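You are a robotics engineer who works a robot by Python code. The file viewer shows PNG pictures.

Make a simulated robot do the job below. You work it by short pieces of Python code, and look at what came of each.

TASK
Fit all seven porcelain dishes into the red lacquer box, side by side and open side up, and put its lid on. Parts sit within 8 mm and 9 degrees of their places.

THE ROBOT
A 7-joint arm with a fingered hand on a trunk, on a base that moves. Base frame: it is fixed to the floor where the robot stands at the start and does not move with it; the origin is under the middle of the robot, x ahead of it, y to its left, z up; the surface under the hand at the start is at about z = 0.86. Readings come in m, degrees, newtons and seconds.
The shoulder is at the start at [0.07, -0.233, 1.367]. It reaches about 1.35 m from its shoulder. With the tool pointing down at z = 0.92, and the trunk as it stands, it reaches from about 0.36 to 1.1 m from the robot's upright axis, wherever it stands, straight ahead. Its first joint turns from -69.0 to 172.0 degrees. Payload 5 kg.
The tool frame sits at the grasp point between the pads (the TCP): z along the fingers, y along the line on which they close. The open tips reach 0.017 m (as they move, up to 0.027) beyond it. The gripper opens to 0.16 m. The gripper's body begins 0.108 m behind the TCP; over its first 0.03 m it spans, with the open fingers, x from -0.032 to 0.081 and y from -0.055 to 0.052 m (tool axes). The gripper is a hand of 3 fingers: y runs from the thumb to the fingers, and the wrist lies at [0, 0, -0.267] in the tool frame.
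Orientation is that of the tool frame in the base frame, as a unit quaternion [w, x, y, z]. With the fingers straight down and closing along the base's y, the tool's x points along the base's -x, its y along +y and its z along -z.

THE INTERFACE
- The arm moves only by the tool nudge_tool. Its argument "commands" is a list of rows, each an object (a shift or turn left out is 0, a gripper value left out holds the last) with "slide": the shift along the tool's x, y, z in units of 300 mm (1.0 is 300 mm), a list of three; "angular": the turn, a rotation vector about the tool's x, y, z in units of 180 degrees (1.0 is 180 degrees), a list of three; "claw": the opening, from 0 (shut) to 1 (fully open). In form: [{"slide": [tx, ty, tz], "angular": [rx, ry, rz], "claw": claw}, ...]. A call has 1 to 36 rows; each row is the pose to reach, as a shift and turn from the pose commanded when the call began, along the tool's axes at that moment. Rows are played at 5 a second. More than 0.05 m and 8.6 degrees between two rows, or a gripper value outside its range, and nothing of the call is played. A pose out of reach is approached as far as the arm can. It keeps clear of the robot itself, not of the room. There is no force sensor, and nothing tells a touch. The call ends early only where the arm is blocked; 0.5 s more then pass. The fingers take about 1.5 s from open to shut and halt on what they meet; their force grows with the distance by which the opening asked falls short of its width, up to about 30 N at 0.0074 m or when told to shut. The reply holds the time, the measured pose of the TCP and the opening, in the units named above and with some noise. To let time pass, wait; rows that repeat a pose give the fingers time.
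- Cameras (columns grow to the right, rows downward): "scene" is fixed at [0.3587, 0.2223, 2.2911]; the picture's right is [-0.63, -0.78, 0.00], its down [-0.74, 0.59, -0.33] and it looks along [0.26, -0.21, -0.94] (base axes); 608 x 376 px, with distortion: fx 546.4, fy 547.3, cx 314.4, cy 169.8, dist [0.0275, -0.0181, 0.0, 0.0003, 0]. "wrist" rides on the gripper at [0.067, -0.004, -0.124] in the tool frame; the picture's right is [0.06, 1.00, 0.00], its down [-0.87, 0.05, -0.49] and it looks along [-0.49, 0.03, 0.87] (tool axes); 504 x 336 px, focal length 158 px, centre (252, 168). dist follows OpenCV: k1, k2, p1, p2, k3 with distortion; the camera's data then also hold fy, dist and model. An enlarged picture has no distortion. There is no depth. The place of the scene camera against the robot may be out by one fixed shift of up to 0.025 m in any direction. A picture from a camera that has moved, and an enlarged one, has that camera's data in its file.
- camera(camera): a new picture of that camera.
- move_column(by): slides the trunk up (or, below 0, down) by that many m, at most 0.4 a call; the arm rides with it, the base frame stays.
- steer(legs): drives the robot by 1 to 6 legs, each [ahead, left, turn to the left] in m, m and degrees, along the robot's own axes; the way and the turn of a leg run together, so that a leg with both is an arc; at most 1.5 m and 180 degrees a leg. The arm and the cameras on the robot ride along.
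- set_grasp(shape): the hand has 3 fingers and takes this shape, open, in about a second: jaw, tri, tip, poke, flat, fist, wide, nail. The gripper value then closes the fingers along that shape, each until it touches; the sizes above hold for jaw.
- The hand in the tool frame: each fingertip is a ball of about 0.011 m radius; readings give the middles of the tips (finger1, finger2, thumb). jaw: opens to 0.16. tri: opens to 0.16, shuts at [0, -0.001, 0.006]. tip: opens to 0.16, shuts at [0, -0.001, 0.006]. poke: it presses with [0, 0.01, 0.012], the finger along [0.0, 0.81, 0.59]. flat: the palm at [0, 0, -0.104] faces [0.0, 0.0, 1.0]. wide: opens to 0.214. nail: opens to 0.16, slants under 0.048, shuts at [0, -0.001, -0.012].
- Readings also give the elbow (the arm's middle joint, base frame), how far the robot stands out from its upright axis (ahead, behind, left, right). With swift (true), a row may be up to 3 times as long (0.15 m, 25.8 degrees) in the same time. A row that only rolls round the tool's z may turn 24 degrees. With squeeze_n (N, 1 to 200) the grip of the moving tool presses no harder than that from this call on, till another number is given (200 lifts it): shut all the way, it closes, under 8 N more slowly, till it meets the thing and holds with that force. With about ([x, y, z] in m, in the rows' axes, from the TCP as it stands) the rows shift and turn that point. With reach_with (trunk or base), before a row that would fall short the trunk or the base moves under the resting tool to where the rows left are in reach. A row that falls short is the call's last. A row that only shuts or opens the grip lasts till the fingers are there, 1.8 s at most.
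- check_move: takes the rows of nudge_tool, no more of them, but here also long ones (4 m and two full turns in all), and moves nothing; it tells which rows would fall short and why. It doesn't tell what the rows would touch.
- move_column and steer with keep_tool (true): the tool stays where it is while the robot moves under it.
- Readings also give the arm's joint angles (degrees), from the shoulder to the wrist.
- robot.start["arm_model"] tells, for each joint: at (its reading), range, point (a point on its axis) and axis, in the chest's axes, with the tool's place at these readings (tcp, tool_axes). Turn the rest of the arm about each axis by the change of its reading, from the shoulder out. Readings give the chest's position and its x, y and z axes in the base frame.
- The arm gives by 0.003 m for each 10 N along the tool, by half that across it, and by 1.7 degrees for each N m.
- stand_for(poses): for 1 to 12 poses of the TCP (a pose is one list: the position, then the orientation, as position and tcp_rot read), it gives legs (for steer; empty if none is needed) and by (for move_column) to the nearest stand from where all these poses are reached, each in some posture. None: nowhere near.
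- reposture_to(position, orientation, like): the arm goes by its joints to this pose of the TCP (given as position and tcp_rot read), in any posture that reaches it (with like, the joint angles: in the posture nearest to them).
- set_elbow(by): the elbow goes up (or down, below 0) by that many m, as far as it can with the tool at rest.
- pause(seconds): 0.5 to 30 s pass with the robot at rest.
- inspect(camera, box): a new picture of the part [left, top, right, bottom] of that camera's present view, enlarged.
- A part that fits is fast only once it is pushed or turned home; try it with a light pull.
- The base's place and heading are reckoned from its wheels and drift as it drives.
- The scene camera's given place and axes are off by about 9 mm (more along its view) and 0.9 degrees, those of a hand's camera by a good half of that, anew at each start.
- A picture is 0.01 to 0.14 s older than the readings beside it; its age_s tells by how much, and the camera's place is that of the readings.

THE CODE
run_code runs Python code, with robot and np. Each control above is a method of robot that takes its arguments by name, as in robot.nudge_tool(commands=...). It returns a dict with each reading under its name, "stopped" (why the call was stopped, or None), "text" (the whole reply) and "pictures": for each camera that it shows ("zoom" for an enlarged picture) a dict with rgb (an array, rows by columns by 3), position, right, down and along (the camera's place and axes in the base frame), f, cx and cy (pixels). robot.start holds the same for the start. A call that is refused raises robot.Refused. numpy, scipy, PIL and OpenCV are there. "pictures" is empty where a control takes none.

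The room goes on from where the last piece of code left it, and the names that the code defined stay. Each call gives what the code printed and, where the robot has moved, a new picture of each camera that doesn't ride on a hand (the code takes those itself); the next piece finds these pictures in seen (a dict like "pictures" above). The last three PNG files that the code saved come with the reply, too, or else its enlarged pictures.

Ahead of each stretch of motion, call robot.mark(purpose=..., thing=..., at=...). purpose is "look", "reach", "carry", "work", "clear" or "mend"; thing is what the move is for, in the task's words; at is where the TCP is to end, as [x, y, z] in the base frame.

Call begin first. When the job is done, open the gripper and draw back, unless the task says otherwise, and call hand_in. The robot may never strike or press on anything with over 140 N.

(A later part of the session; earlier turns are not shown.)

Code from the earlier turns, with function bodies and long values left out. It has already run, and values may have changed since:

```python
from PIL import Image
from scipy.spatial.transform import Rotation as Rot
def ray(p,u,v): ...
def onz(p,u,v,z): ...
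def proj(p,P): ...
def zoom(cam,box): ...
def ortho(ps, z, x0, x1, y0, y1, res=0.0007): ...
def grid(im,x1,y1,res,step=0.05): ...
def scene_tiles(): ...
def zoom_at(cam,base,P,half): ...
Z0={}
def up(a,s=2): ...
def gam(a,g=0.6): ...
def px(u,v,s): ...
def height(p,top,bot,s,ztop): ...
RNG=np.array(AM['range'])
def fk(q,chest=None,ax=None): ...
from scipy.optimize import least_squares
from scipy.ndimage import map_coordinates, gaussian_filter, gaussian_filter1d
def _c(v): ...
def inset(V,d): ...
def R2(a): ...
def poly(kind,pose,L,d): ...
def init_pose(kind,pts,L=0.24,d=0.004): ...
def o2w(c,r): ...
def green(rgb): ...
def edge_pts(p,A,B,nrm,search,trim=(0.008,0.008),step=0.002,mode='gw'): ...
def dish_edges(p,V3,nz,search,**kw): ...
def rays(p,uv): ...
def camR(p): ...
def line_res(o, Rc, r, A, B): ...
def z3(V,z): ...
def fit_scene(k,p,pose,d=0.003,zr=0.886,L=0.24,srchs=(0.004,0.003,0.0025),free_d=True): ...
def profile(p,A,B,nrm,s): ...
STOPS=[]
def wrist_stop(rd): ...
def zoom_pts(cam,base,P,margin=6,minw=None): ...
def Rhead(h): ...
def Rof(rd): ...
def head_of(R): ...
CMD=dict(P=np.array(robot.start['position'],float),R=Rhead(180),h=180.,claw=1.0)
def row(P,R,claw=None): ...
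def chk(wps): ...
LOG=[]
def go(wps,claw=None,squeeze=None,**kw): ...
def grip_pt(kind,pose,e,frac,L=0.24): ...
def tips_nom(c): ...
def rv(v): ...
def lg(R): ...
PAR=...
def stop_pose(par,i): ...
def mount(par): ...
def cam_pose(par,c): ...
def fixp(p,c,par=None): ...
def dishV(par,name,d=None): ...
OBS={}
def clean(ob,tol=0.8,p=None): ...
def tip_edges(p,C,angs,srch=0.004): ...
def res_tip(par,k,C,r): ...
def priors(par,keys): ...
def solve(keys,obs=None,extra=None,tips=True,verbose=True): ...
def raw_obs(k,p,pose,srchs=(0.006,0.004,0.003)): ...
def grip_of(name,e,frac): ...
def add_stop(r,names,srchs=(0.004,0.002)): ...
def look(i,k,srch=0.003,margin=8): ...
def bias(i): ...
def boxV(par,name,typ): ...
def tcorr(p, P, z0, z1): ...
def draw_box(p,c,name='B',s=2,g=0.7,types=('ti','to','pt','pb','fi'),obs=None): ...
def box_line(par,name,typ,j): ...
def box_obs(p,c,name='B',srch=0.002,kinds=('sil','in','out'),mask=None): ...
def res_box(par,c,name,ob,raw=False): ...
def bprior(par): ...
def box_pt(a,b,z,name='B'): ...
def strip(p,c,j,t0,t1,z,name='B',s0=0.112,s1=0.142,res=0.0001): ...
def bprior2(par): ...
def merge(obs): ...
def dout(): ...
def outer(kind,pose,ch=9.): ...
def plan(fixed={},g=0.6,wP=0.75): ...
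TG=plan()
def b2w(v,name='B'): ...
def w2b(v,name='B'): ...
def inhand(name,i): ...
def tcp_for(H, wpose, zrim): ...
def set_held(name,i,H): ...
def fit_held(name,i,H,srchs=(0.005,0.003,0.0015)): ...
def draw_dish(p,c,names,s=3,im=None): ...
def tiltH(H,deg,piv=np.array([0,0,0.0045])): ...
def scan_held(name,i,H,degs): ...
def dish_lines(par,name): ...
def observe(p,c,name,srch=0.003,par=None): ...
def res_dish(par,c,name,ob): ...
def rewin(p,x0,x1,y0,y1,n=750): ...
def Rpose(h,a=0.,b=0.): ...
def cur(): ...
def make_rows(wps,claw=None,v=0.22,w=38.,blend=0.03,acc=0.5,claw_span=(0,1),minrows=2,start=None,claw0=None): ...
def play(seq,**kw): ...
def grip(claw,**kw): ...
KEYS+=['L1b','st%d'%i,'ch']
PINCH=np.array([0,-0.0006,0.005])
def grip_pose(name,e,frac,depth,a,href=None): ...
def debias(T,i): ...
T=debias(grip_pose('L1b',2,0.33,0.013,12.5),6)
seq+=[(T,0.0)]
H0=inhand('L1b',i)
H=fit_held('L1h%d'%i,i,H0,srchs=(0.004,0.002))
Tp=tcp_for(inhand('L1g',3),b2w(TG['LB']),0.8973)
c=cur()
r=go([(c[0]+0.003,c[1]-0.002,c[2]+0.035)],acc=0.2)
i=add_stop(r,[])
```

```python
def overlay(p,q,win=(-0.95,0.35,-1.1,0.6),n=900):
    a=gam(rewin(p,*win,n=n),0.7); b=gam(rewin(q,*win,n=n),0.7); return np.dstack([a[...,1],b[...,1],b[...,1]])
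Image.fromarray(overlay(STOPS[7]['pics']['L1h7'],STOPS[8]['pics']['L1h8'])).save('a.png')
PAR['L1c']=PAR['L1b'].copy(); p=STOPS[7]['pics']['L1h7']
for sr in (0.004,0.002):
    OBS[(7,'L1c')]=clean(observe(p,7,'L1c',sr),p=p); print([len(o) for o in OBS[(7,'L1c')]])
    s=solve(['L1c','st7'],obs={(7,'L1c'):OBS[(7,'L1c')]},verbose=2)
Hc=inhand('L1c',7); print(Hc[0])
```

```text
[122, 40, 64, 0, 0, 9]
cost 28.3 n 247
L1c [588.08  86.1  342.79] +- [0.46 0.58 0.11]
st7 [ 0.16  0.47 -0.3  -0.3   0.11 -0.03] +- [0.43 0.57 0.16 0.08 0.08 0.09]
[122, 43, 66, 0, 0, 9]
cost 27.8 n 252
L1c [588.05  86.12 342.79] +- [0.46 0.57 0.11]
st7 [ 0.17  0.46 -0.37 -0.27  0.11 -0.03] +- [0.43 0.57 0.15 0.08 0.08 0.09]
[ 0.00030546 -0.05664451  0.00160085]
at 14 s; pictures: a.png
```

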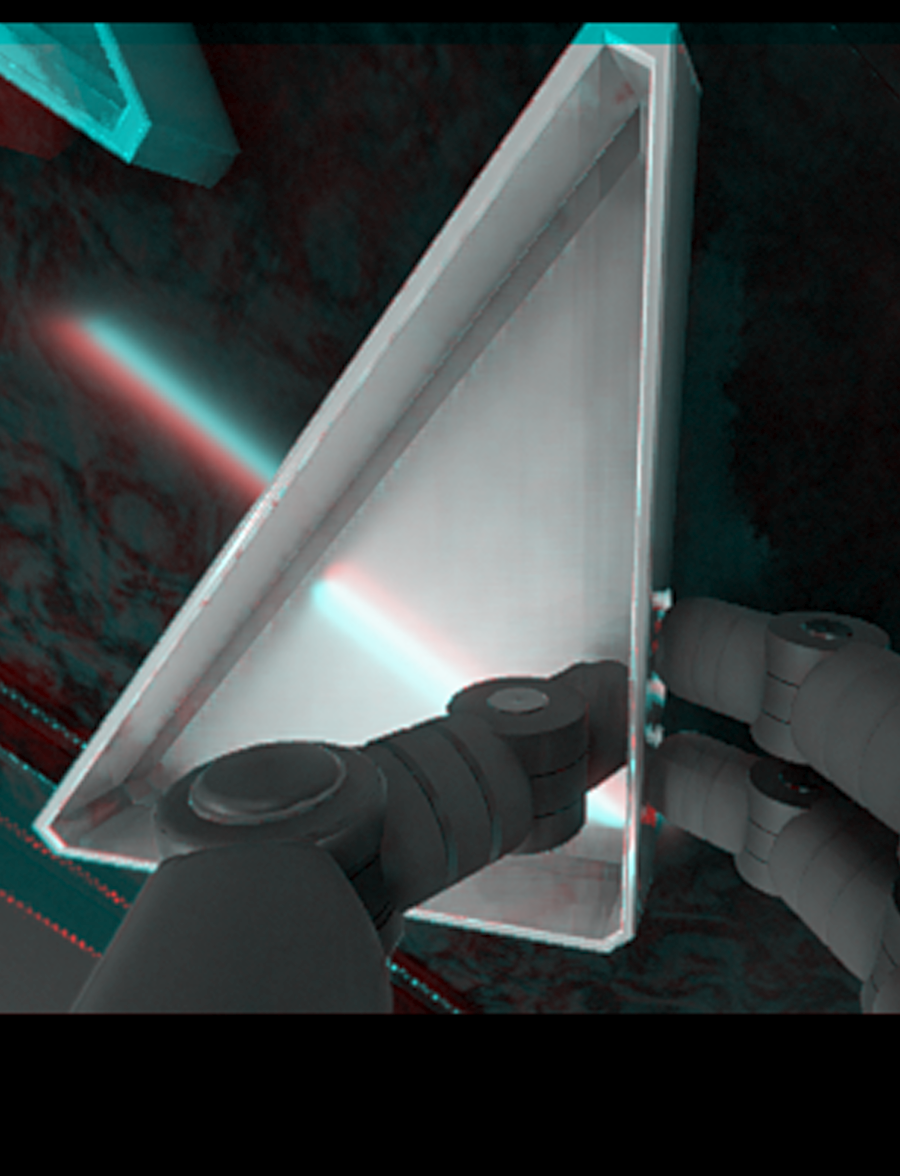

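```python
def pose6(P,R,href):
    # R = Rhead(h) Ry(b) Rx(a)
    M=np.diag([1,-1,-1.])@R          # = Rz(-h) Ry(b) Rx(a)
    z,b,a=Rot.from_matrix(M).as_euler('ZYX',degrees=True); h=-z
    return np.r_[P,href+(h-href+180)%360-180,a,b]
def tool_for(H,wpose,zrim,href=250):
    Rt=rv([0,0,wpose[2]])@H[1].T
    return pose6(np.array([wpose[0]/1000,wpose[1]/1000,zrim])-Rt@H[0],Rt,href)
def zbox(): return (PAR['geo'][2]+PAR['bgeo'][4]-PAR['bgeo'][5])/1000
H=Hc; KEYS+=['L1c','st7']
T=tool_for(H,b2w(TG['LB']+[0,4,0]),zbox()+0.023); print(T,np.abs(Rpose(*T[3:])-rv([0,0,b2w(TG['LB'])[2]])@H[1].T).max())
T[5]=0; T[4]=12.5
T=debias(T,8); mid=(cur()+T)/2; mid[2]=0.93
r=go([mid,T],blend=0.1,v=0.2,acc=0.35)
i=add_stop(r,[])
Image.fromarray(draw_box(STOPS[i]['base'],i,s=3,g=0.9,types=('ti','pt'))).save('a.png')
```

```text
[8.30737157e-01 4.69095524e-03 9.09433487e-01 2.15925616e+02
 1.19539112e+01 3.65982469e-01] 4.440892098500626e-16
t 15.6 n 11 stopped stopped in row 5: the arm was blocked; the commanded pose is now the measured one pos [0.6277, 0.1033, 0.9213] err mm [-204.8   99.7   12.2] rot err [-0.16  1.43  6.45] w 0.0016 j [107.0, -1.8, -121.2, 107.2, -67.3, 4.5, 76.2]
at 16 s; pictures: scene, a.png
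```

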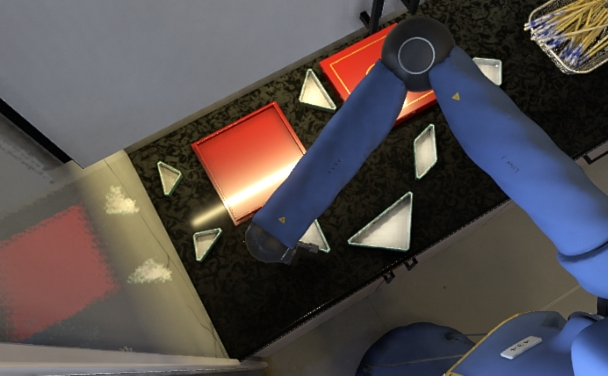

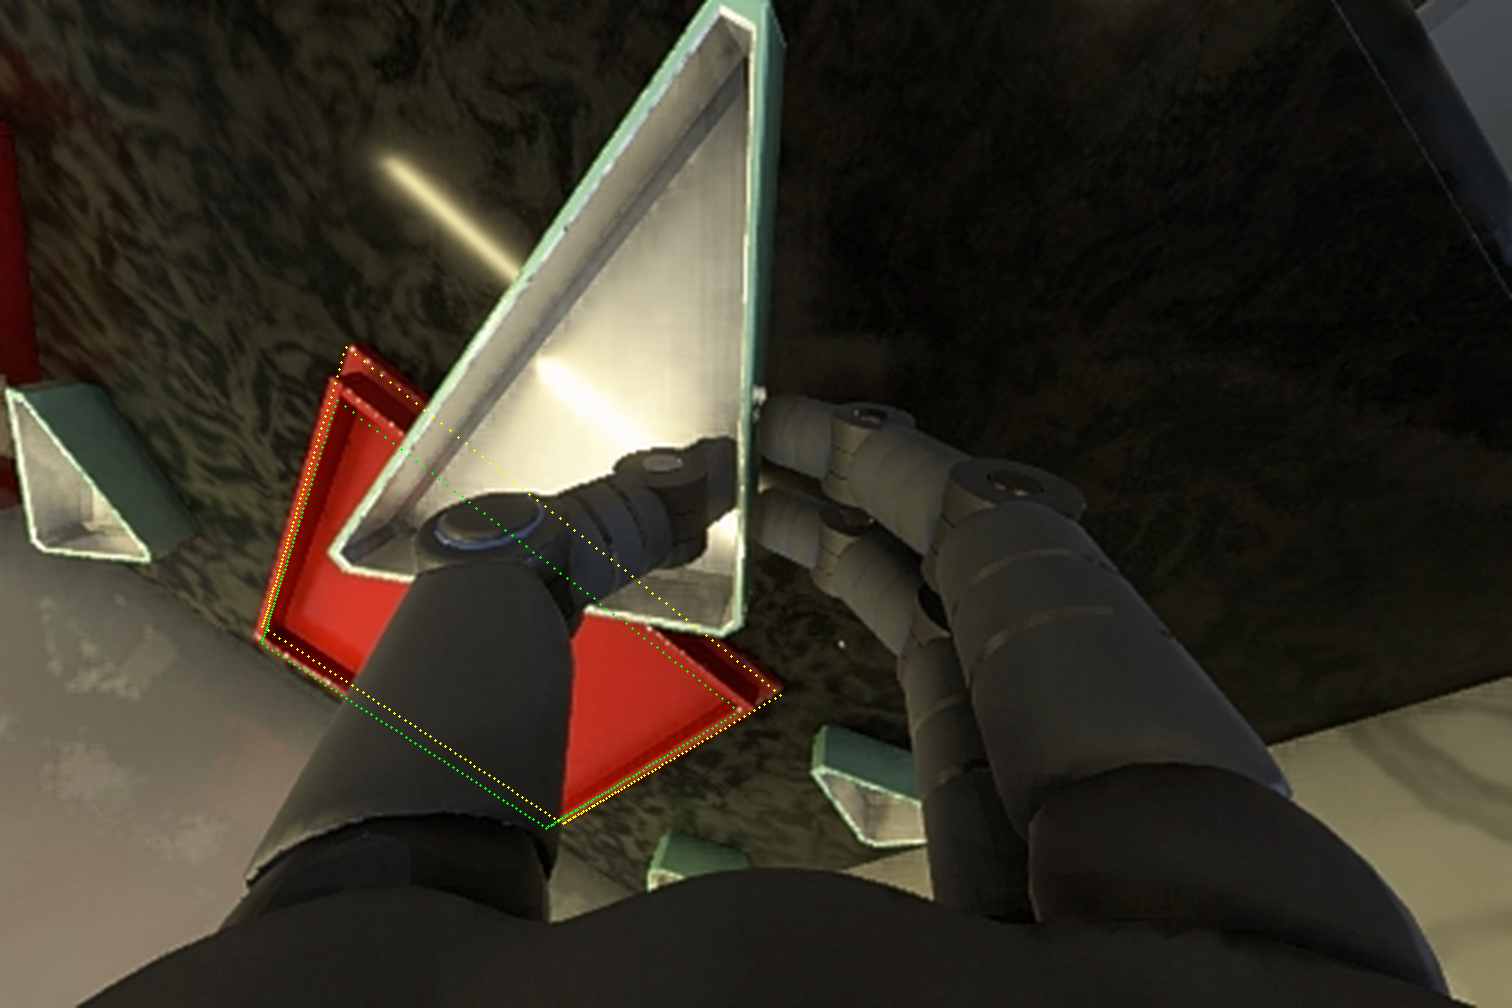

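```python
print(r['text']); print(LOG[-2][1]['text'])
CMD.update(P=np.array(r['position']),R=Rof(r)); q=pose6(CMD['P'],CMD['R'],210); CMD.update(h=q[3],a=q[4],b=q[5]); print(q)
STOPS[i]['cmd']=dict(CMD)
z=zoom('scene',[300,0,520,136]); Image.fromarray(gam(up(z['rgb'],2.5),0.7)).save('a.png')
z=zoom('scene',[330,170,608,376]); Image.fromarray(gam(up(z['rgb'],2.5),0.7)).save('b.png')
print(fk(r['joint angles'],r['chest position'])[2].round(3))
```

```text
time: 15.6
position: [0.6277, 0.1033, 0.9213]
tcp_rot: [0.027, -0.251, 0.962, -0.104]
gripper_width: 0.0016
shape: jaw
fingertips: [[0.0154, 0.0079, 0.0059], [-0.0146, 0.0081, 0.0043], [0.0, -0.0122, 0.0036]]
joint angles: [107.0, -1.8, -121.2, 107.2, -67.3, 4.5, 76.2]
elbow: [0.6112, -0.183, 1.5141]
joints allow a turn about the tool's z of: [100.0, -240.0]
trunk travel left (down, up): [-0.757, 0.183]
robot x, y, heading: [-0.0008, 0.0007, 0.0]
stands out: [0.7, 0.28, 0.28, 0.312]
chest position: [0.0057, -0.0004, 1.366]
chest axes: [[1.0, -0.0001, -0.0041], [0.0001, 1.0, 0.0002], [0.0041, -0.0002, 1.0]]
stopped in row 5: the arm was blocked; the commanded pose is now the measured one
time: 14.2
position: [0.5659, 0.1347, 0.9162]
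tcp_rot: [0.024, -0.235, 0.966, -0.104]
gripper_width: 0.0016
shape: jaw
fingertips: [[0.0154, 0.0079, 0.0059], [-0.0146, 0.0081, 0.0043], [0.0, -0.0122, 0.0036]]
joint angles: [106.2, -5.7, -118.9, 110.6, -68.6, 4.1, 85.4]
elbow: [0.6112, -0.1477, 1.5044]
joints allow a turn about the tool's z of: [90.0, -230.0]
trunk travel left (down, up): [-0.757, 0.183]
robot x, y, heading: [-0.0008, 0.0007, 0.0]
stands out: [0.705, 0.28, 0.28, 0.31]
chest position: [0.006, -0.0023, 1.3648]
chest axes: [[1.0, 0.0, -0.0049], [0.0, 1.0, 0.001], [0.0049, -0.001, 1.0]]
[6.27700000e-01 1.03300000e-01 9.21300000e-01 2.09244987e+02
 1.23364636e+01 1.48970518e-02]
[[ 0.07  -0.144  1.367]
 [ 0.07  -0.232  1.367]
 [ 0.231 -0.226  1.416]
 [ 0.611 -0.182  1.512]
 [ 0.578  0.171  1.276]
 [ 0.595  0.156  1.185]
 [ 0.601  0.145  1.131]]
at 16 s; pictures: a.png, b.png
```

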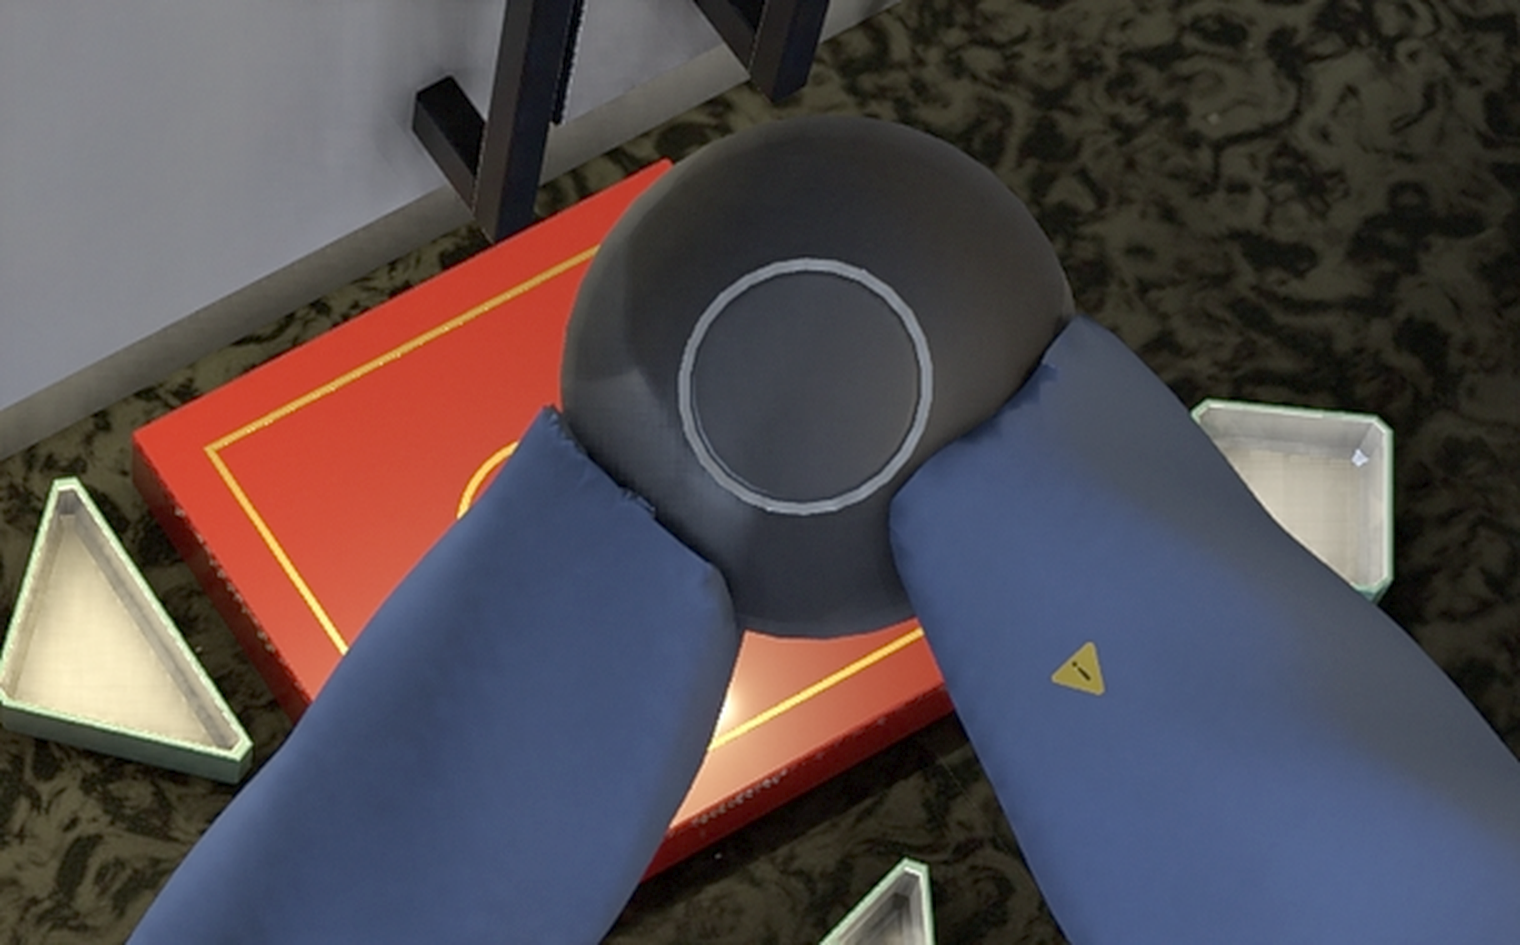

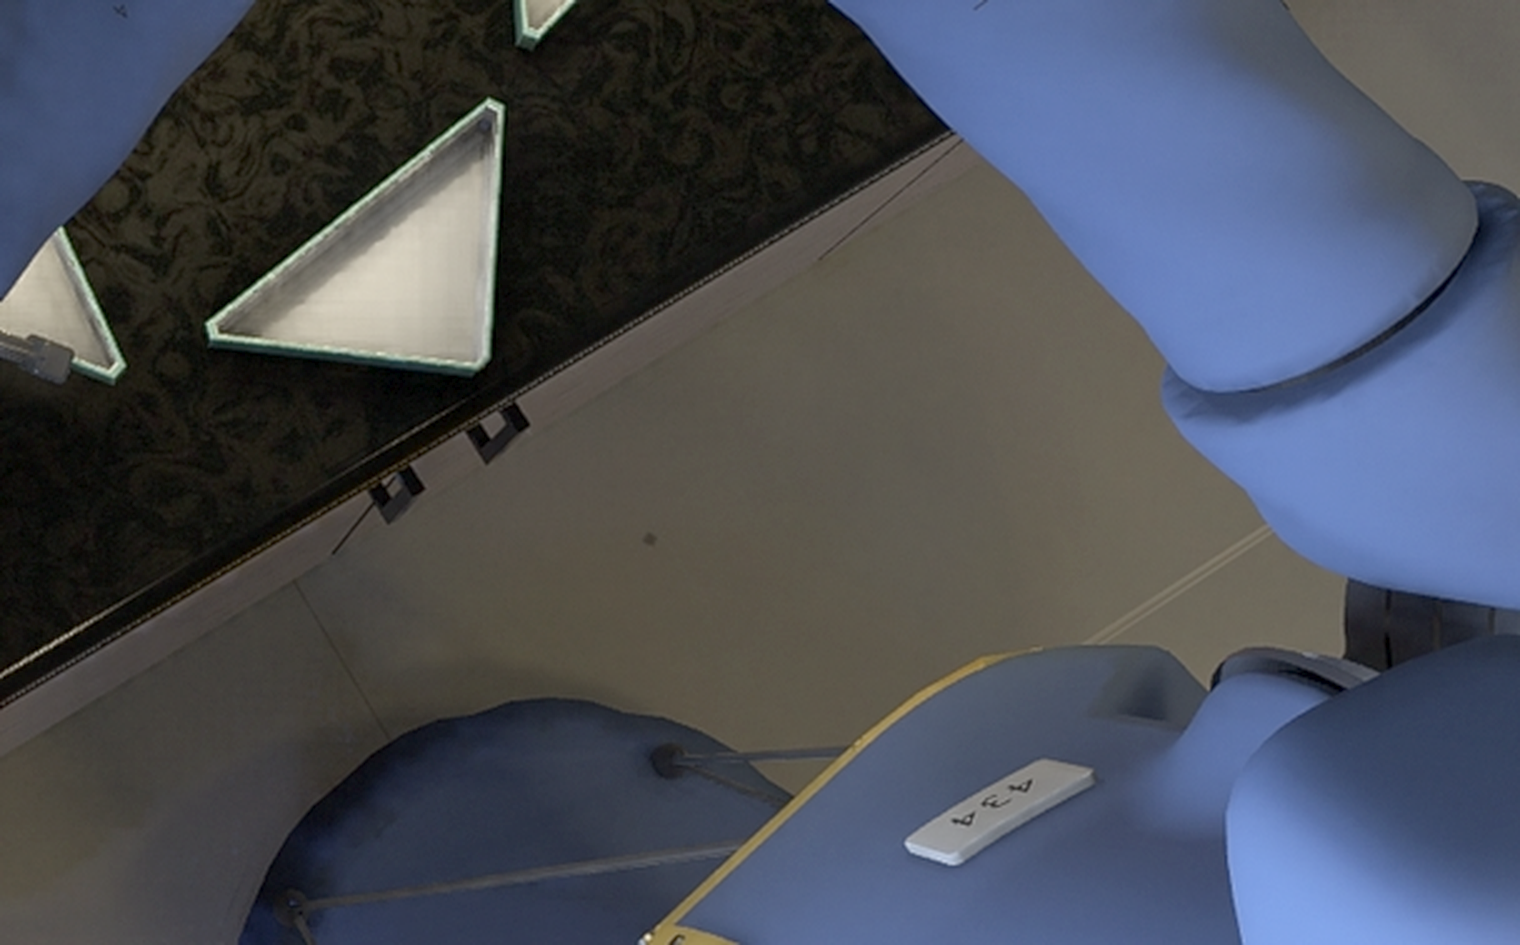

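```python
zc1=zoom('scene',[0,70,220,206]); Image.fromarray(gam(up(zc1['rgb'],2.5),0.7)).save('a.png')
zc2=zoom('scene',[340,0,441,63]); Image.fromarray(gam(up(zc2['rgb'],2.5),0.6)).save('b.png')
zc3=zoom('scene',[0,0,608,376]); Image.fromarray(gam(up(zc3['rgb'],2.5),0.6)).save('c.png')
```

```text
at 16 s; pictures: a.png, b.png, c.png
```

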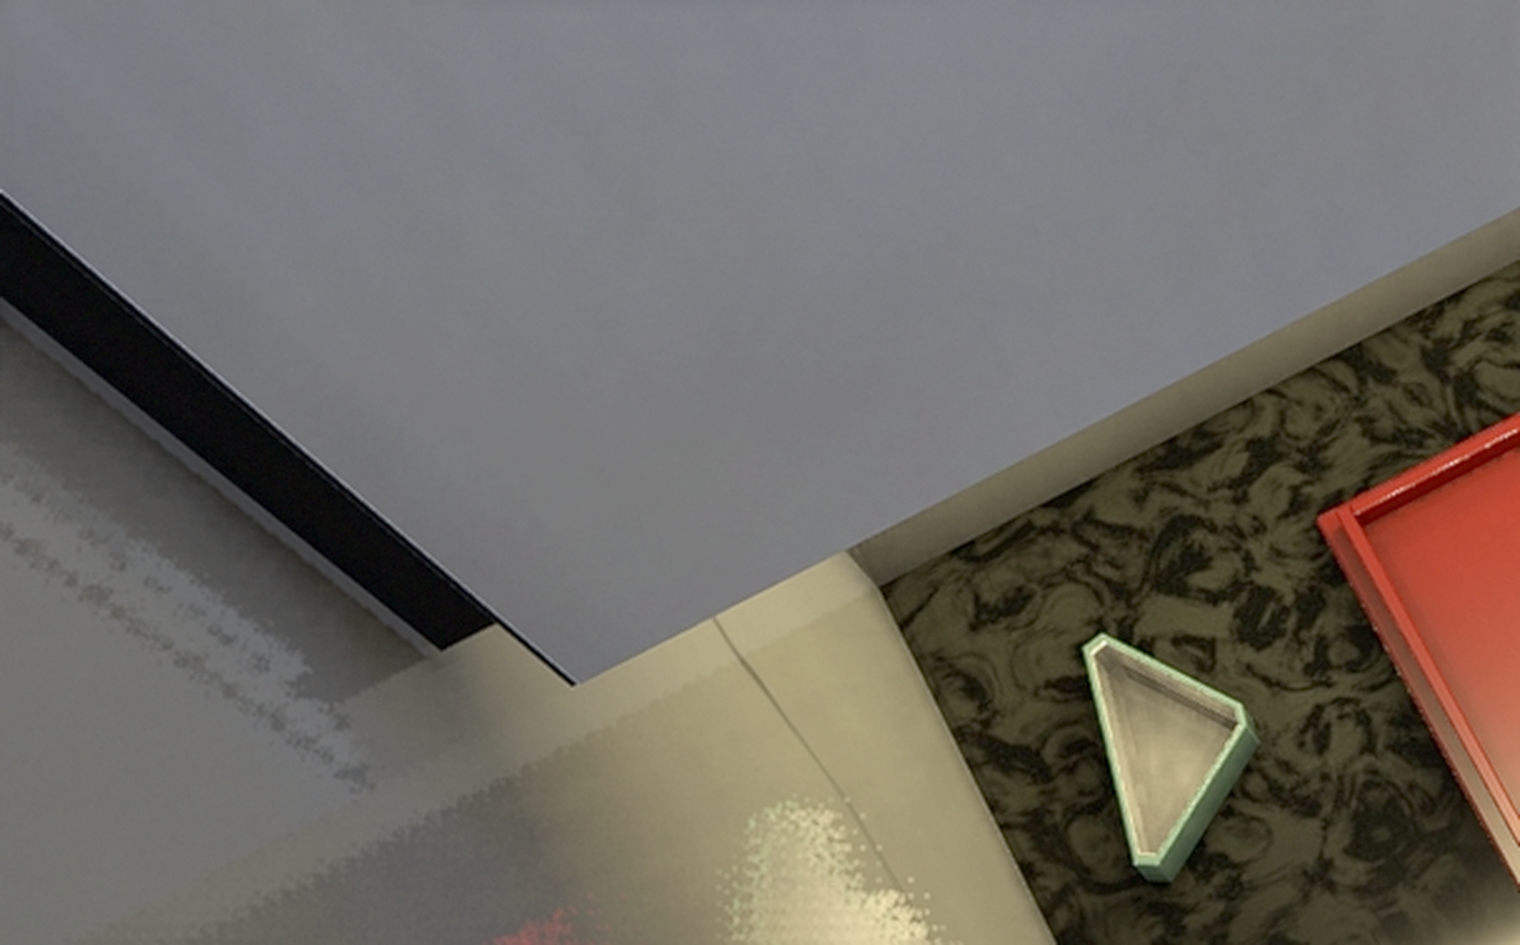

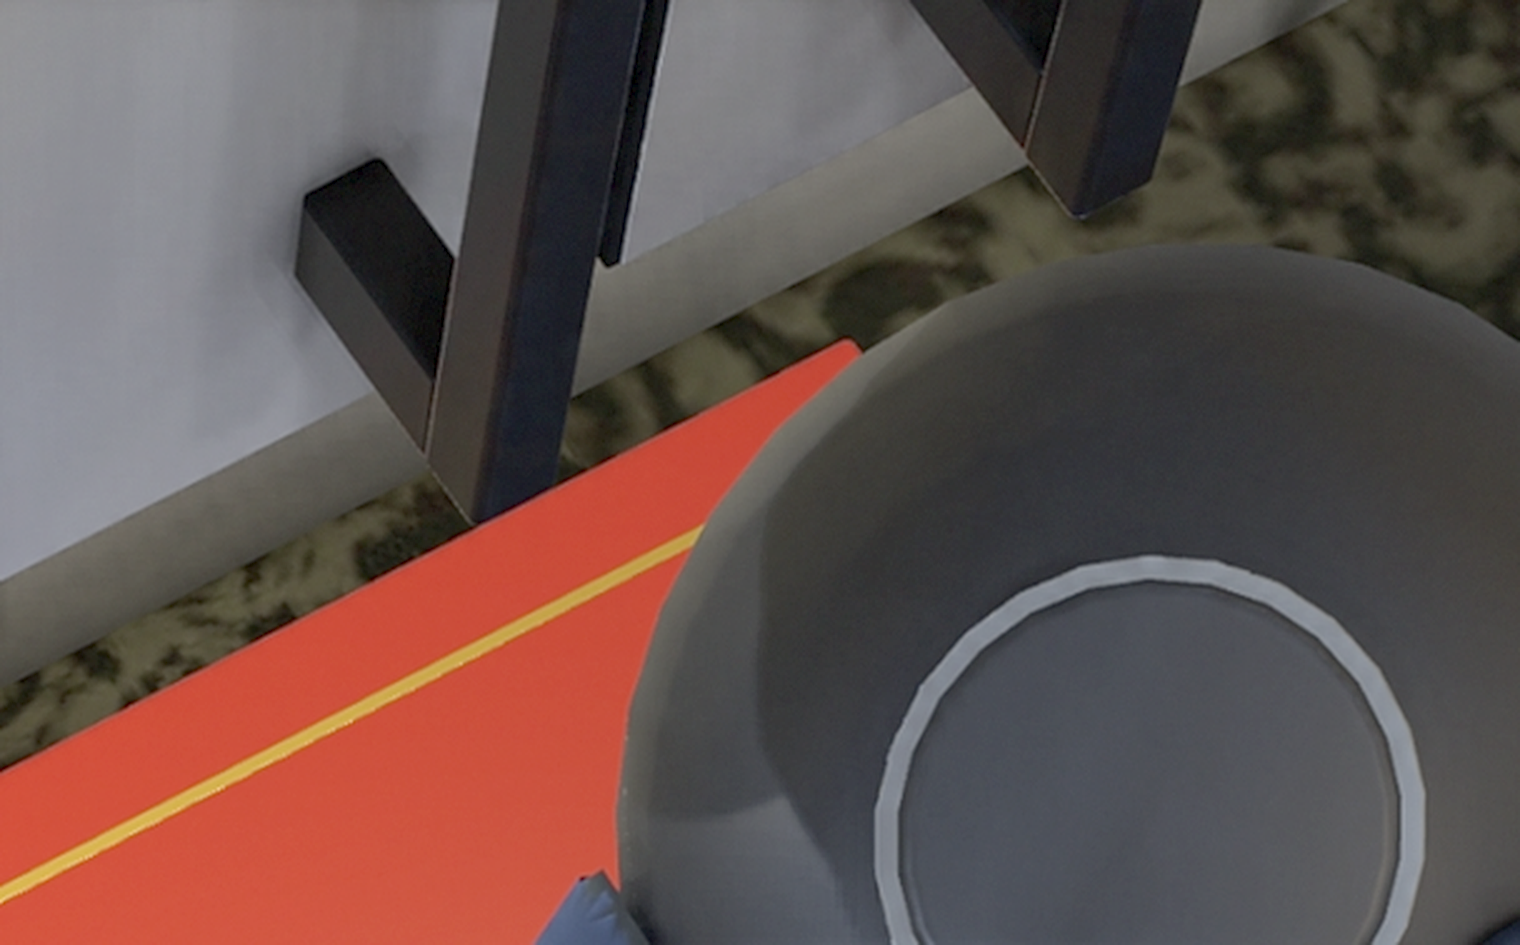

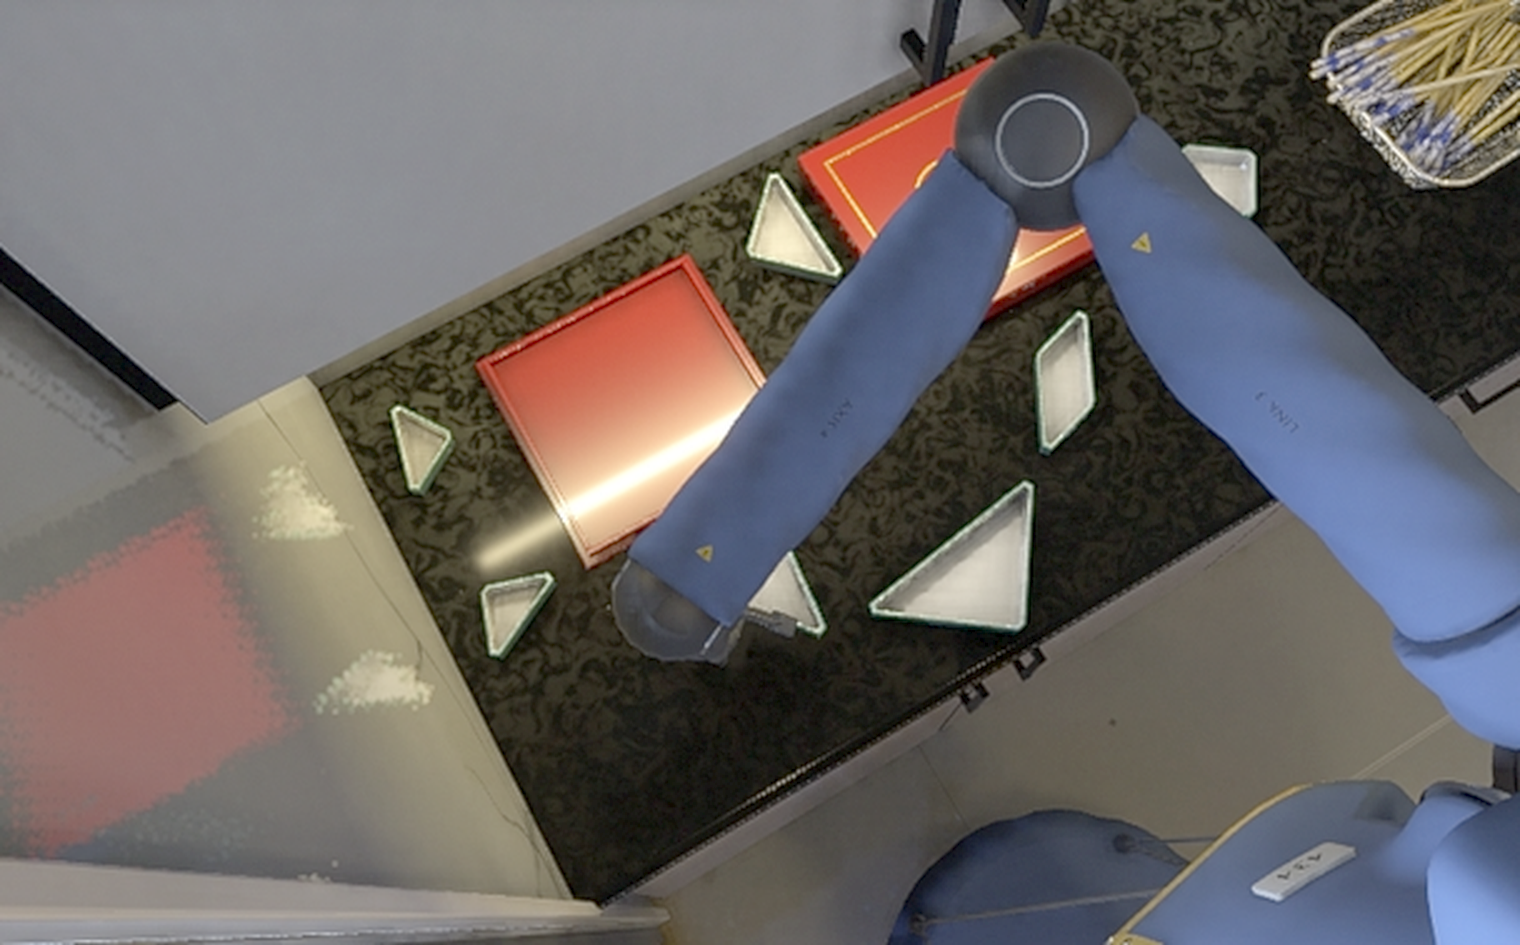

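```python
q1=fixp(zc1,'scene'); q2=fixp(zc2,'scene'); q3=fixp(zc3,'scene'); zt=0.8602
C0=onz(q1,*px(882,588,2.5),zt); C1=onz(q3,*px(597,902,2.5),zt); C2=onz(q2,*px(1345,0,2.5),zt); print('corner',C0,'wall front',C1,'back',C2)
eb=(C2-C0)/np.linalg.norm(C2-C0); nb=np.array([-eb[1],eb[0],0]); print('back wall dir',np.degrees(np.arctan2(nb[1],nb[0])), 'side dir',np.degrees(np.arctan2(*(C0-C1)[1::-1])))
el=(C0-C1)/np.linalg.norm(C0-C1); nl=np.array([-el[1],el[0],0])
def onplane(q,uv,P,n): d=ray(q,*uv); o=q['position']; return o+d*((P-o)@n)/(d@n)
def room(P): return np.array([(C0-P)@nb,(C0-P)@nl,P[2]])  # dist from back wall, from left wall, z
K=onplane(q1,px(443,650,2.5),C0,nl); print('carcass corner at wall',K,room(K))
Kd=onplane(q1,px(577,687,2.5),C0,nl); print('door corner if at wall',Kd,room(Kd))
for z in (1.36,1.38,1.40,1.42,1.44,1.46):
    D=onz(q1,*px(577,687,2.5),z); D2=onz(q2,*px(620,262,2.5),z); Kc=onz(q1,*px(443,650,2.5),z)
    hb=onplane(q2,px(296,272,2.5),D2,nb); ht=onz(q2,*px(475,523,2.5),hb[2])
    print(z,'door corner',room(D).round(3),'carc',room(Kc).round(3),'seam',room(D2).round(3),'handle base',room(hb).round(3),'tip',room(ht).round(3),ht.round(3))
print('elbow now',room(np.array(r['elbow'])),'before',room(np.array(LOG[-2][1]['elbow'])),'start',room(np.array(robot.start['elbow'])))
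for k in ['S1','S2','M','B','P']: print(k,room(np.r_[PAR[k][:2]/1000,0.89]).round(3))
```

```text
corner [1.11415166 0.30202715 0.8602    ] wall front [0.4846484  0.38073072 0.8602    ] back [ 0.96341874 -0.70433245  0.8602    ]
back wall dir -8.518458884989757 side dir -7.126420708252488
carcass corner at wall [0.76358267 0.345857   1.59835781] [ 3.53194013e-01 -4.17340703e-17  1.59835781e+00]
door corner if at wall [0.79644352 0.34174857 1.4990585 ] [3.20087106e-01 2.17559218e-17 1.49905850e+00]
1.36 door corner [ 0.246 -0.026  1.36 ] carc [ 0.218 -0.052  1.36 ] seam [0.246 0.607 1.36 ] handle base [0.246 0.553 1.397] tip [0.289 0.552 1.397] [ 0.746 -0.208  1.397]
1.38 door corner [ 0.256 -0.023  1.38 ] carc [ 0.23  -0.047  1.38 ] seam [0.257 0.597 1.38 ] handle base [0.257 0.544 1.416] tip [0.299 0.543 1.416] [ 0.737 -0.198  1.416]
1.4 door corner [ 0.267 -0.019  1.4  ] carc [ 0.241 -0.043  1.4  ] seam [0.267 0.587 1.4  ] handle base [0.267 0.536 1.435] tip [0.308 0.534 1.435] [ 0.729 -0.188  1.435]
1.42 door corner [ 0.278 -0.015  1.42 ] carc [ 0.252 -0.039  1.42 ] seam [0.278 0.577 1.42 ] handle base [0.278 0.527 1.454] tip [0.318 0.526 1.454] [ 0.72  -0.178  1.454]
1.44 door corner [ 0.288 -0.011  1.44 ] carc [ 0.264 -0.034  1.44 ] seam [0.289 0.567 1.44 ] handle base [0.289 0.518 1.473] tip [0.328 0.517 1.473] [ 0.712 -0.169  1.473]
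1.46 door corner [ 0.299 -0.007  1.46 ] carc [ 0.275 -0.03   1.46 ] seam [0.299 0.558 1.46 ] handle base [0.299 0.509 1.493] tip [0.338 0.508 1.493] [ 0.704 -0.159  1.493]
elbow now [0.42555708 0.54367594 1.5141    ] before [0.430786   0.50864864 1.5044    ] start [0.41596361 0.60929012 1.5344    ]
S1 [0.127 0.067 0.89 ]
S2 [0.337 0.068 0.89 ]
M [0.109 0.539 0.89 ]
B [0.199 0.294 0.89 ]
P [0.417 0.702 0.89 ]
at 16 s; pictures: none, as the robot has not moved
```

```python
zw1=zoom('scene',[110,140,271,240]); zw2=zoom('scene',[150,270,311,370])
o=ortho([fixp(zw1,'scene'),fixp(zw2,'scene'),q3],zt,0.42,1.15,0.25,0.45,0.0007)
Image.fromarray(grid(gam(o,0.6),1.15,0.45,0.0007,0.02)).save('a.png')
pts=[]
for p in (zw1,zw2):
    q=fixp(p,'scene')
    for x in np.arange(0.52,1.1,0.02):
        ys=np.arange(0.28,0.42,0.0002); uv,_=proj(q,np.c_[np.full(len(ys),x),ys,np.full(len(ys),zt)])
        ok=(uv[:,0]>2)&(uv[:,0]<605)&(uv[:,1]>2)&(uv[:,1]<375)
        if ok.mean()<0.7: continue
        v=map_coordinates(p['_f'][...,0],[uv[ok,1],uv[ok,0]],order=1); g=gaussian_filter1d(v,3,order=1); pts.append((x,ys[ok][np.argmax(g)]))
pts=np.array(pts); print(pts.round(4).tolist()); cf=np.polyfit(pts[:,0],pts[:,1],1); print(cf,np.degrees(np.arctan(cf[0])))
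el=np.array([1,cf[0],0]); el/=np.linalg.norm(el); nl=np.array([-el[1],el[0],0]); C0[1]=np.polyval(cf,C0[0])
K=onplane(q1,px(443,650,2.5),C0,nl); print('carcass corner at wall',K,room(K))
Kd=onplane(q1,px(577,687,2.5),C0,nl); print('door corner if at wall',Kd,room(Kd))
for z in (1.40,1.45,1.5,1.55,1.6):
    D=onz(q1,*px(577,687,2.5),z); D2=onz(q2,*px(620,262,2.5),z); Kc=onz(q1,*px(443,650,2.5),z); Kc2=onz(q1,*px(497,624,2.5),z)
    hb=onplane(q2,px(296,272,2.5),D2,nb); ht=onz(q2,*px(475,523,2.5),hb[2])
    print(z,'door corner',room(D).round(3),'carc',room(Kc).round(3),room(Kc2).round(3),'seam',room(D2).round(3),'tip',room(ht).round(3),ht.round(3))
```

```text
[[0.88, 0.3392], [0.9, 0.3362], [0.92, 0.333], [0.94, 0.33], [0.96, 0.327], [0.98, 0.324], [1.0, 0.321], [1.02, 0.3178], [1.04, 0.3148], [1.06, 0.3118], [1.08, 0.3086], [0.52, 0.3942], [0.54, 0.391], [0.56, 0.388], [0.58, 0.385], [0.6, 0.3818], [0.62, 0.3788], [0.64, 0.3758], [0.66, 0.3726], [0.68, 0.3698], [0.7, 0.3666]]
[-0.15249148  0.47338363] -8.670324654700206
carcass corner at wall [0.79153244 0.35268167 1.55127381] [ 3.26347558e-01 -4.67233500e-17  1.55127381e+00]
door corner if at wall [0.82403128 0.34772588 1.44983537] [ 2.93473146e-01 -4.80967174e-17  1.44983537e+00]
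1.4 door corner [ 0.267 -0.01   1.4  ] carc [ 0.241 -0.035  1.4  ] [ 0.241 -0.021  1.4  ] seam [0.267 0.596 1.4  ] tip [0.308 0.544 1.435] [ 0.729 -0.188  1.435]
1.45 door corner [0.294 0.    1.45 ] carc [ 0.269 -0.024  1.45 ] [ 0.269 -0.01   1.45 ] seam [0.294 0.572 1.45 ] tip [0.333 0.523 1.483] [ 0.708 -0.164  1.483]
1.5 door corner [0.32 0.01 1.5 ] carc [ 0.297 -0.012  1.5  ] [2.98e-01 1.00e-03 1.50e+00] seam [0.321 0.548 1.5  ] tip [0.357 0.502 1.531] [ 0.687 -0.139  1.531]
1.55 door corner [0.347 0.02  1.55 ] carc [ 0.326 -0.     1.55 ] [0.326 0.011 1.55 ] seam [0.347 0.524 1.55 ] tip [0.382 0.481 1.579] [ 0.666 -0.115  1.579]
1.6 door corner [0.374 0.031 1.6  ] carc [0.354 0.011 1.6  ] [0.354 0.022 1.6  ] seam [0.374 0.5   1.6  ] tip [0.406 0.46  1.627] [ 0.645 -0.09   1.627]
at 16 s; pictures: a.png
```

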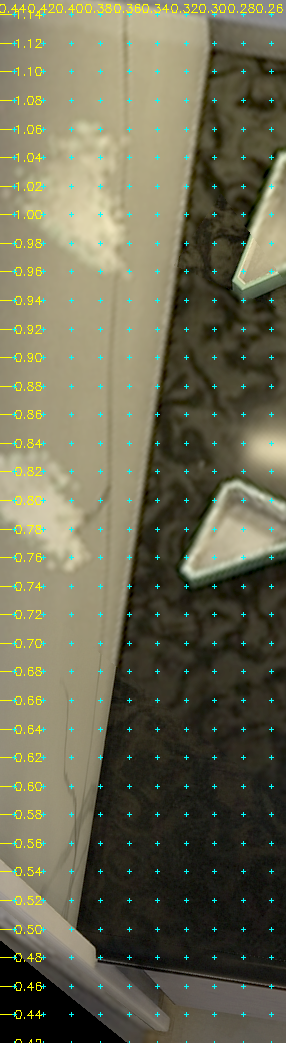

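```python
pq=Z0['Q']; qq=fixp(pq,'scene')
cs=[onz(qq,*px(*u,2),0.890)[:2] for u in [(453,190),(776,224),(773,512),(446,475)]]
pz=init_pose('Q',cs,L=0.2417,d=0.0033); PAR['Q']=np.array(pz)*[1000,1000,1]
for sr in (0.004,0.002):
    OBS[('scene','Q')]=clean(observe(pq,'scene','Q',sr),p=pq); solve(['Q'],obs={('scene','Q'):OBS[('scene','Q')]})
print([len(o) for o in OBS[('scene','Q')]]); KEYS+=['Q']
CH0=np.array([0.0064,-0.001,1.366])
def ik(P,R,qi,dz,wq=0.002):
    def res(q):
        p,Rt,_,_=fk(q,CH0+[0,0,dz]); return np.r_[(p-P)*1000,lg(Rt.T@R)*3,(q-qi)*wq]
    s=least_squares(res,np.clip(qi,RNG[:,0]+.1,RNG[:,1]-.1),bounds=(RNG[:,0],RNG[:,1]),max_nfev=40)
    return s.x,np.abs(s.fun[:6]).max()
def clearance(pts):
    # pts: joint points; capsules vs cabinet (bottom 1.45, front 0.35) and handles
    out=[]
    for A,B,rad in ((pts[1],pts[3],0.06),(pts[3],pts[3],0.07),(pts[3],pts[4],0.055)):
        X=np.linspace(A,B,15); d=(C0-X)@nb; l=(C0-X)@nl
        c1=np.hypot(np.maximum(d-0.35,0),np.maximum(1.45-X[:,2],0))
        c2=np.sqrt(np.maximum(d-0.39,0)**2+np.maximum(1.48-X[:,2],0)**2+np.maximum(np.abs(l-0.55)-0.08,0)**2)
        out.append(min(c1.min(),c2.min())-rad)
    return min(out)
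KP={'LB':(0.83,0.0,0.91,216,12),'L2':(0.47,-0.07,0.885,225,12),'LA':(0.94,0.07,0.91,216,12),'S1':(0.955,0.25,0.885,294,4),'So':(0.91,0.11,0.91,306,4),
    'Q':(PAR['Q'][0]/1000,PAR['Q'][1]/1000,0.885,250,5),'P':(0.6,-0.39,0.885,277,5),'M':(0.885,-0.2,0.885,216,8),'lid':(0.84,-0.40,0.98,216,0)}
import time; t0=time.time()
qn=np.array(r['joint angles'])
for dz in (0,-0.2,-0.3):
    print('dz',dz)
    for k,v in KP.items():
        sol=[]
        for j3 in (-140,-115,-90,-65):
            qi=qn.copy(); qi[2]=j3; qi[6]=qn[6]-(v[3]-209)-30
            q,e=ik(np.array(v[:3]),Rpose(v[3],v[4]),qi,dz)
            if e<0.5:
                pts=fk(q,CH0+[0,0,dz])[2]; sol.append((int(q[2]),int(q[4]),round(pts[3][2],2),round(clearance(pts),2)))
        print('  ',k,[tuple(float(a) for a in s_) for s_ in sorted(set(sol))])
print(time.time()-t0)
```

```text
cost 6.4 n 188
Q [ 666.71 -645.64 -135.59] +- [0.05 0.05 0.13]
cost 6.2 n 188
Q [ 666.71 -645.64 -135.6 ] +- [0.05 0.05 0.13]
[38, 38, 38, 38, 9, 9, 9, 9]
dz 0
   LB [(-129.0, -61.0, 1.49, -0.05), (-122.0, -68.0, 1.46, -0.04), (-108.0, -79.0, 1.39, 0.0), (-103.0, -83.0, 1.36, 0.03)]
   L2 [(-127.0, -67.0, 1.48, -0.02), (-124.0, -70.0, 1.46, -0.02), (-118.0, -78.0, 1.41, -0.01), (-113.0, -83.0, 1.37, 0.02)]
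   LA [(-132.0, -62.0, 1.45, -0.03), (-116.0, -74.0, 1.39, 0.01), (-107.0, -80.0, 1.36, 0.04), (-102.0, -82.0, 1.34, 0.05)]
   S1 [(-132.0, -60.0, 1.36, 0.08), (-118.0, -71.0, 1.32, 0.1), (-109.0, -75.0, 1.31, 0.11), (-108.0, -76.0, 1.31, 0.12)]
   So [(-128.0, -53.0, 1.46, -0.04), (-112.0, -67.0, 1.39, 0.01), (-101.0, -75.0, 1.35, 0.04), (-96.0, -78.0, 1.33, 0.06)]
   Q [(-141.0, -59.0, 1.43, 0.12), (-133.0, -62.0, 1.42, 0.12), (-120.0, -67.0, 1.39, 0.13), (-119.0, -67.0, 1.38, 0.13)]
   P [(-143.0, -53.0, 1.48, 0.12), (-129.0, -61.0, 1.43, 0.14), (-119.0, -66.0, 1.39, 0.15), (-113.0, -69.0, 1.37, 0.15)]
   M [(-137.0, -52.0, 1.49, -0.03), (-125.0, -62.0, 1.44, -0.01), (-104.0, -77.0, 1.35, 0.05), (-96.0, -82.0, 1.32, 0.08)]
   lid [(-134.0, -61.0, 1.52, -0.04), (-129.0, -65.0, 1.5, -0.03), (-119.0, -71.0, 1.46, -0.01), (-106.0, -79.0, 1.41, 0.01)]
dz -0.2
   LB [(-117.0, -75.0, 1.39, 0.04), (-111.0, -81.0, 1.36, 0.05), (-108.0, -83.0, 1.34, 0.06)]
   L2 [(-112.0, -70.0, 1.45, 0.05), (-105.0, -78.0, 1.4, 0.04), (-100.0, -83.0, 1.36, 0.05)]
   LA [(-120.0, -77.0, 1.35, 0.07), (-117.0, -80.0, 1.33, 0.07), (-113.0, -83.0, 1.32, 0.08), (-112.0, -83.0, 1.31, 0.09)]
   S1 [(-120.0, -75.0, 1.27, 0.14), (-112.0, -81.0, 1.25, 0.15), (-111.0, -81.0, 1.25, 0.15), (-110.0, -82.0, 1.24, 0.16)]
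   So [(-112.0, -73.0, 1.33, 0.07), (-111.0, -74.0, 1.33, 0.07), (-105.0, -79.0, 1.3, 0.09), (-98.0, -83.0, 1.27, 0.11)]
   Q [(-139.0, -78.0, 1.29, 0.15), (-130.0, -82.0, 1.27, 0.15), (-127.0, -83.0, 1.26, 0.15), (-125.0, -83.0, 1.26, 0.15)]
   P [(-137.0, -69.0, 1.36, 0.17), (-125.0, -76.0, 1.31, 0.17), (-122.0, -77.0, 1.3, 0.17), (-117.0, -80.0, 1.29, 0.17)]
   M [(-134.0, -62.0, 1.41, 0.04), (-123.0, -71.0, 1.36, 0.06), (-113.0, -79.0, 1.32, 0.08), (-107.0, -83.0, 1.29, 0.1)]
   lid [(-131.0, -74.0, 1.41, 0.03), (-128.0, -77.0, 1.4, 0.03), (-122.0, -81.0, 1.38, 0.04), (-120.0, -82.0, 1.37, 0.04)]
dz -0.3
   LB [(-116.0, -78.0, 1.35, 0.08), (-114.0, -80.0, 1.34, 0.09), (-111.0, -83.0, 1.32, 0.09)]
   L2 [(-104.0, -72.0, 1.41, 0.1), (-101.0, -76.0, 1.39, 0.1), (-99.0, -78.0, 1.37, 0.09), (-94.0, -83.0, 1.34, 0.1)]
   LA [(-122.0, -80.0, 1.3, 0.12), (-121.0, -80.0, 1.3, 0.12), (-117.0, -83.0, 1.29, 0.12)]
   S1 [(-126.0, -79.0, 1.21, 0.18), (-125.0, -81.0, 1.21, 0.18), (-124.0, -81.0, 1.21, 0.18)]
   So [(-113.0, -76.0, 1.29, 0.11), (-112.0, -77.0, 1.29, 0.12), (-104.0, -83.0, 1.26, 0.13)]
   Q [(-146.0, -82.0, 1.25, 0.16), (-143.0, -83.0, 1.24, 0.15)]
   P [(-134.0, -75.0, 1.3, 0.19), (-126.0, -80.0, 1.27, 0.18), (-125.0, -80.0, 1.27, 0.18), (-119.0, -83.0, 1.25, 0.18)]
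   M [(-127.0, -72.0, 1.34, 0.1), (-122.0, -76.0, 1.32, 0.11), (-115.0, -82.0, 1.29, 0.12), (-113.0, -83.0, 1.28, 0.13)]
   lid [(-135.0, -78.0, 1.37, 0.05), (-129.0, -83.0, 1.35, 0.06), (-128.0, -83.0, 1.35, 0.06)]
9.392038583755493
at 16 s; pictures: none, as the robot has not moved
```

```python
robot.mark(purpose='mend',thing='large triangular porcelain dish',at=[float(a) for a in CMD['P']])
r=robot.move_column(by=-0.22,keep_tool=True); print(r['text'])
def arm_clear(r):
    pts=fk(r['joint angles'],r['chest position'])[2]; return round(float(clearance(pts)),3)
print(arm_clear(r))
i=add_stop(r,[])
V,_=dishV(PAR,'L1c'); set_held('L1h%d'%i,i,H); look(i,'L1h%d'%i,0.002,margin=12)
Image.fromarray(overlay(STOPS[7]['pics']['L1h7'],STOPS[i]['pics']['L1h%d'%i])).save('a.png')
```

```text
time: 19.4
position: [0.6292, 0.1025, 0.9217]
tcp_rot: [0.028, -0.251, 0.962, -0.104]
gripper_width: 0.0007
shape: jaw
fingertips: [[0.0154, 0.0079, 0.0059], [-0.0148, 0.0078, 0.006], [0.0, -0.0122, 0.0036]]
joint angles: [122.5, 3.0, -110.4, 110.1, -74.5, 20.9, 73.2]
elbow: [0.551, -0.2264, 1.4376]
trunk travel left (down, up): [-0.537, 0.403]
robot x, y, heading: [-0.0008, 0.0007, 0.0]
stands out: [0.67, 0.28, 0.28, 0.319]
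chest position: [0.0047, -0.0022, 1.1476]
chest axes: [[1.0, 0.0, -0.0046], [0.0, 1.0, 0.0013], [0.0046, -0.0013, 1.0]]
0.028
10 L1h10 [92, 8, 51, 0, 0, 9] f 236.6
at 19 s; pictures: scene, a.png
```

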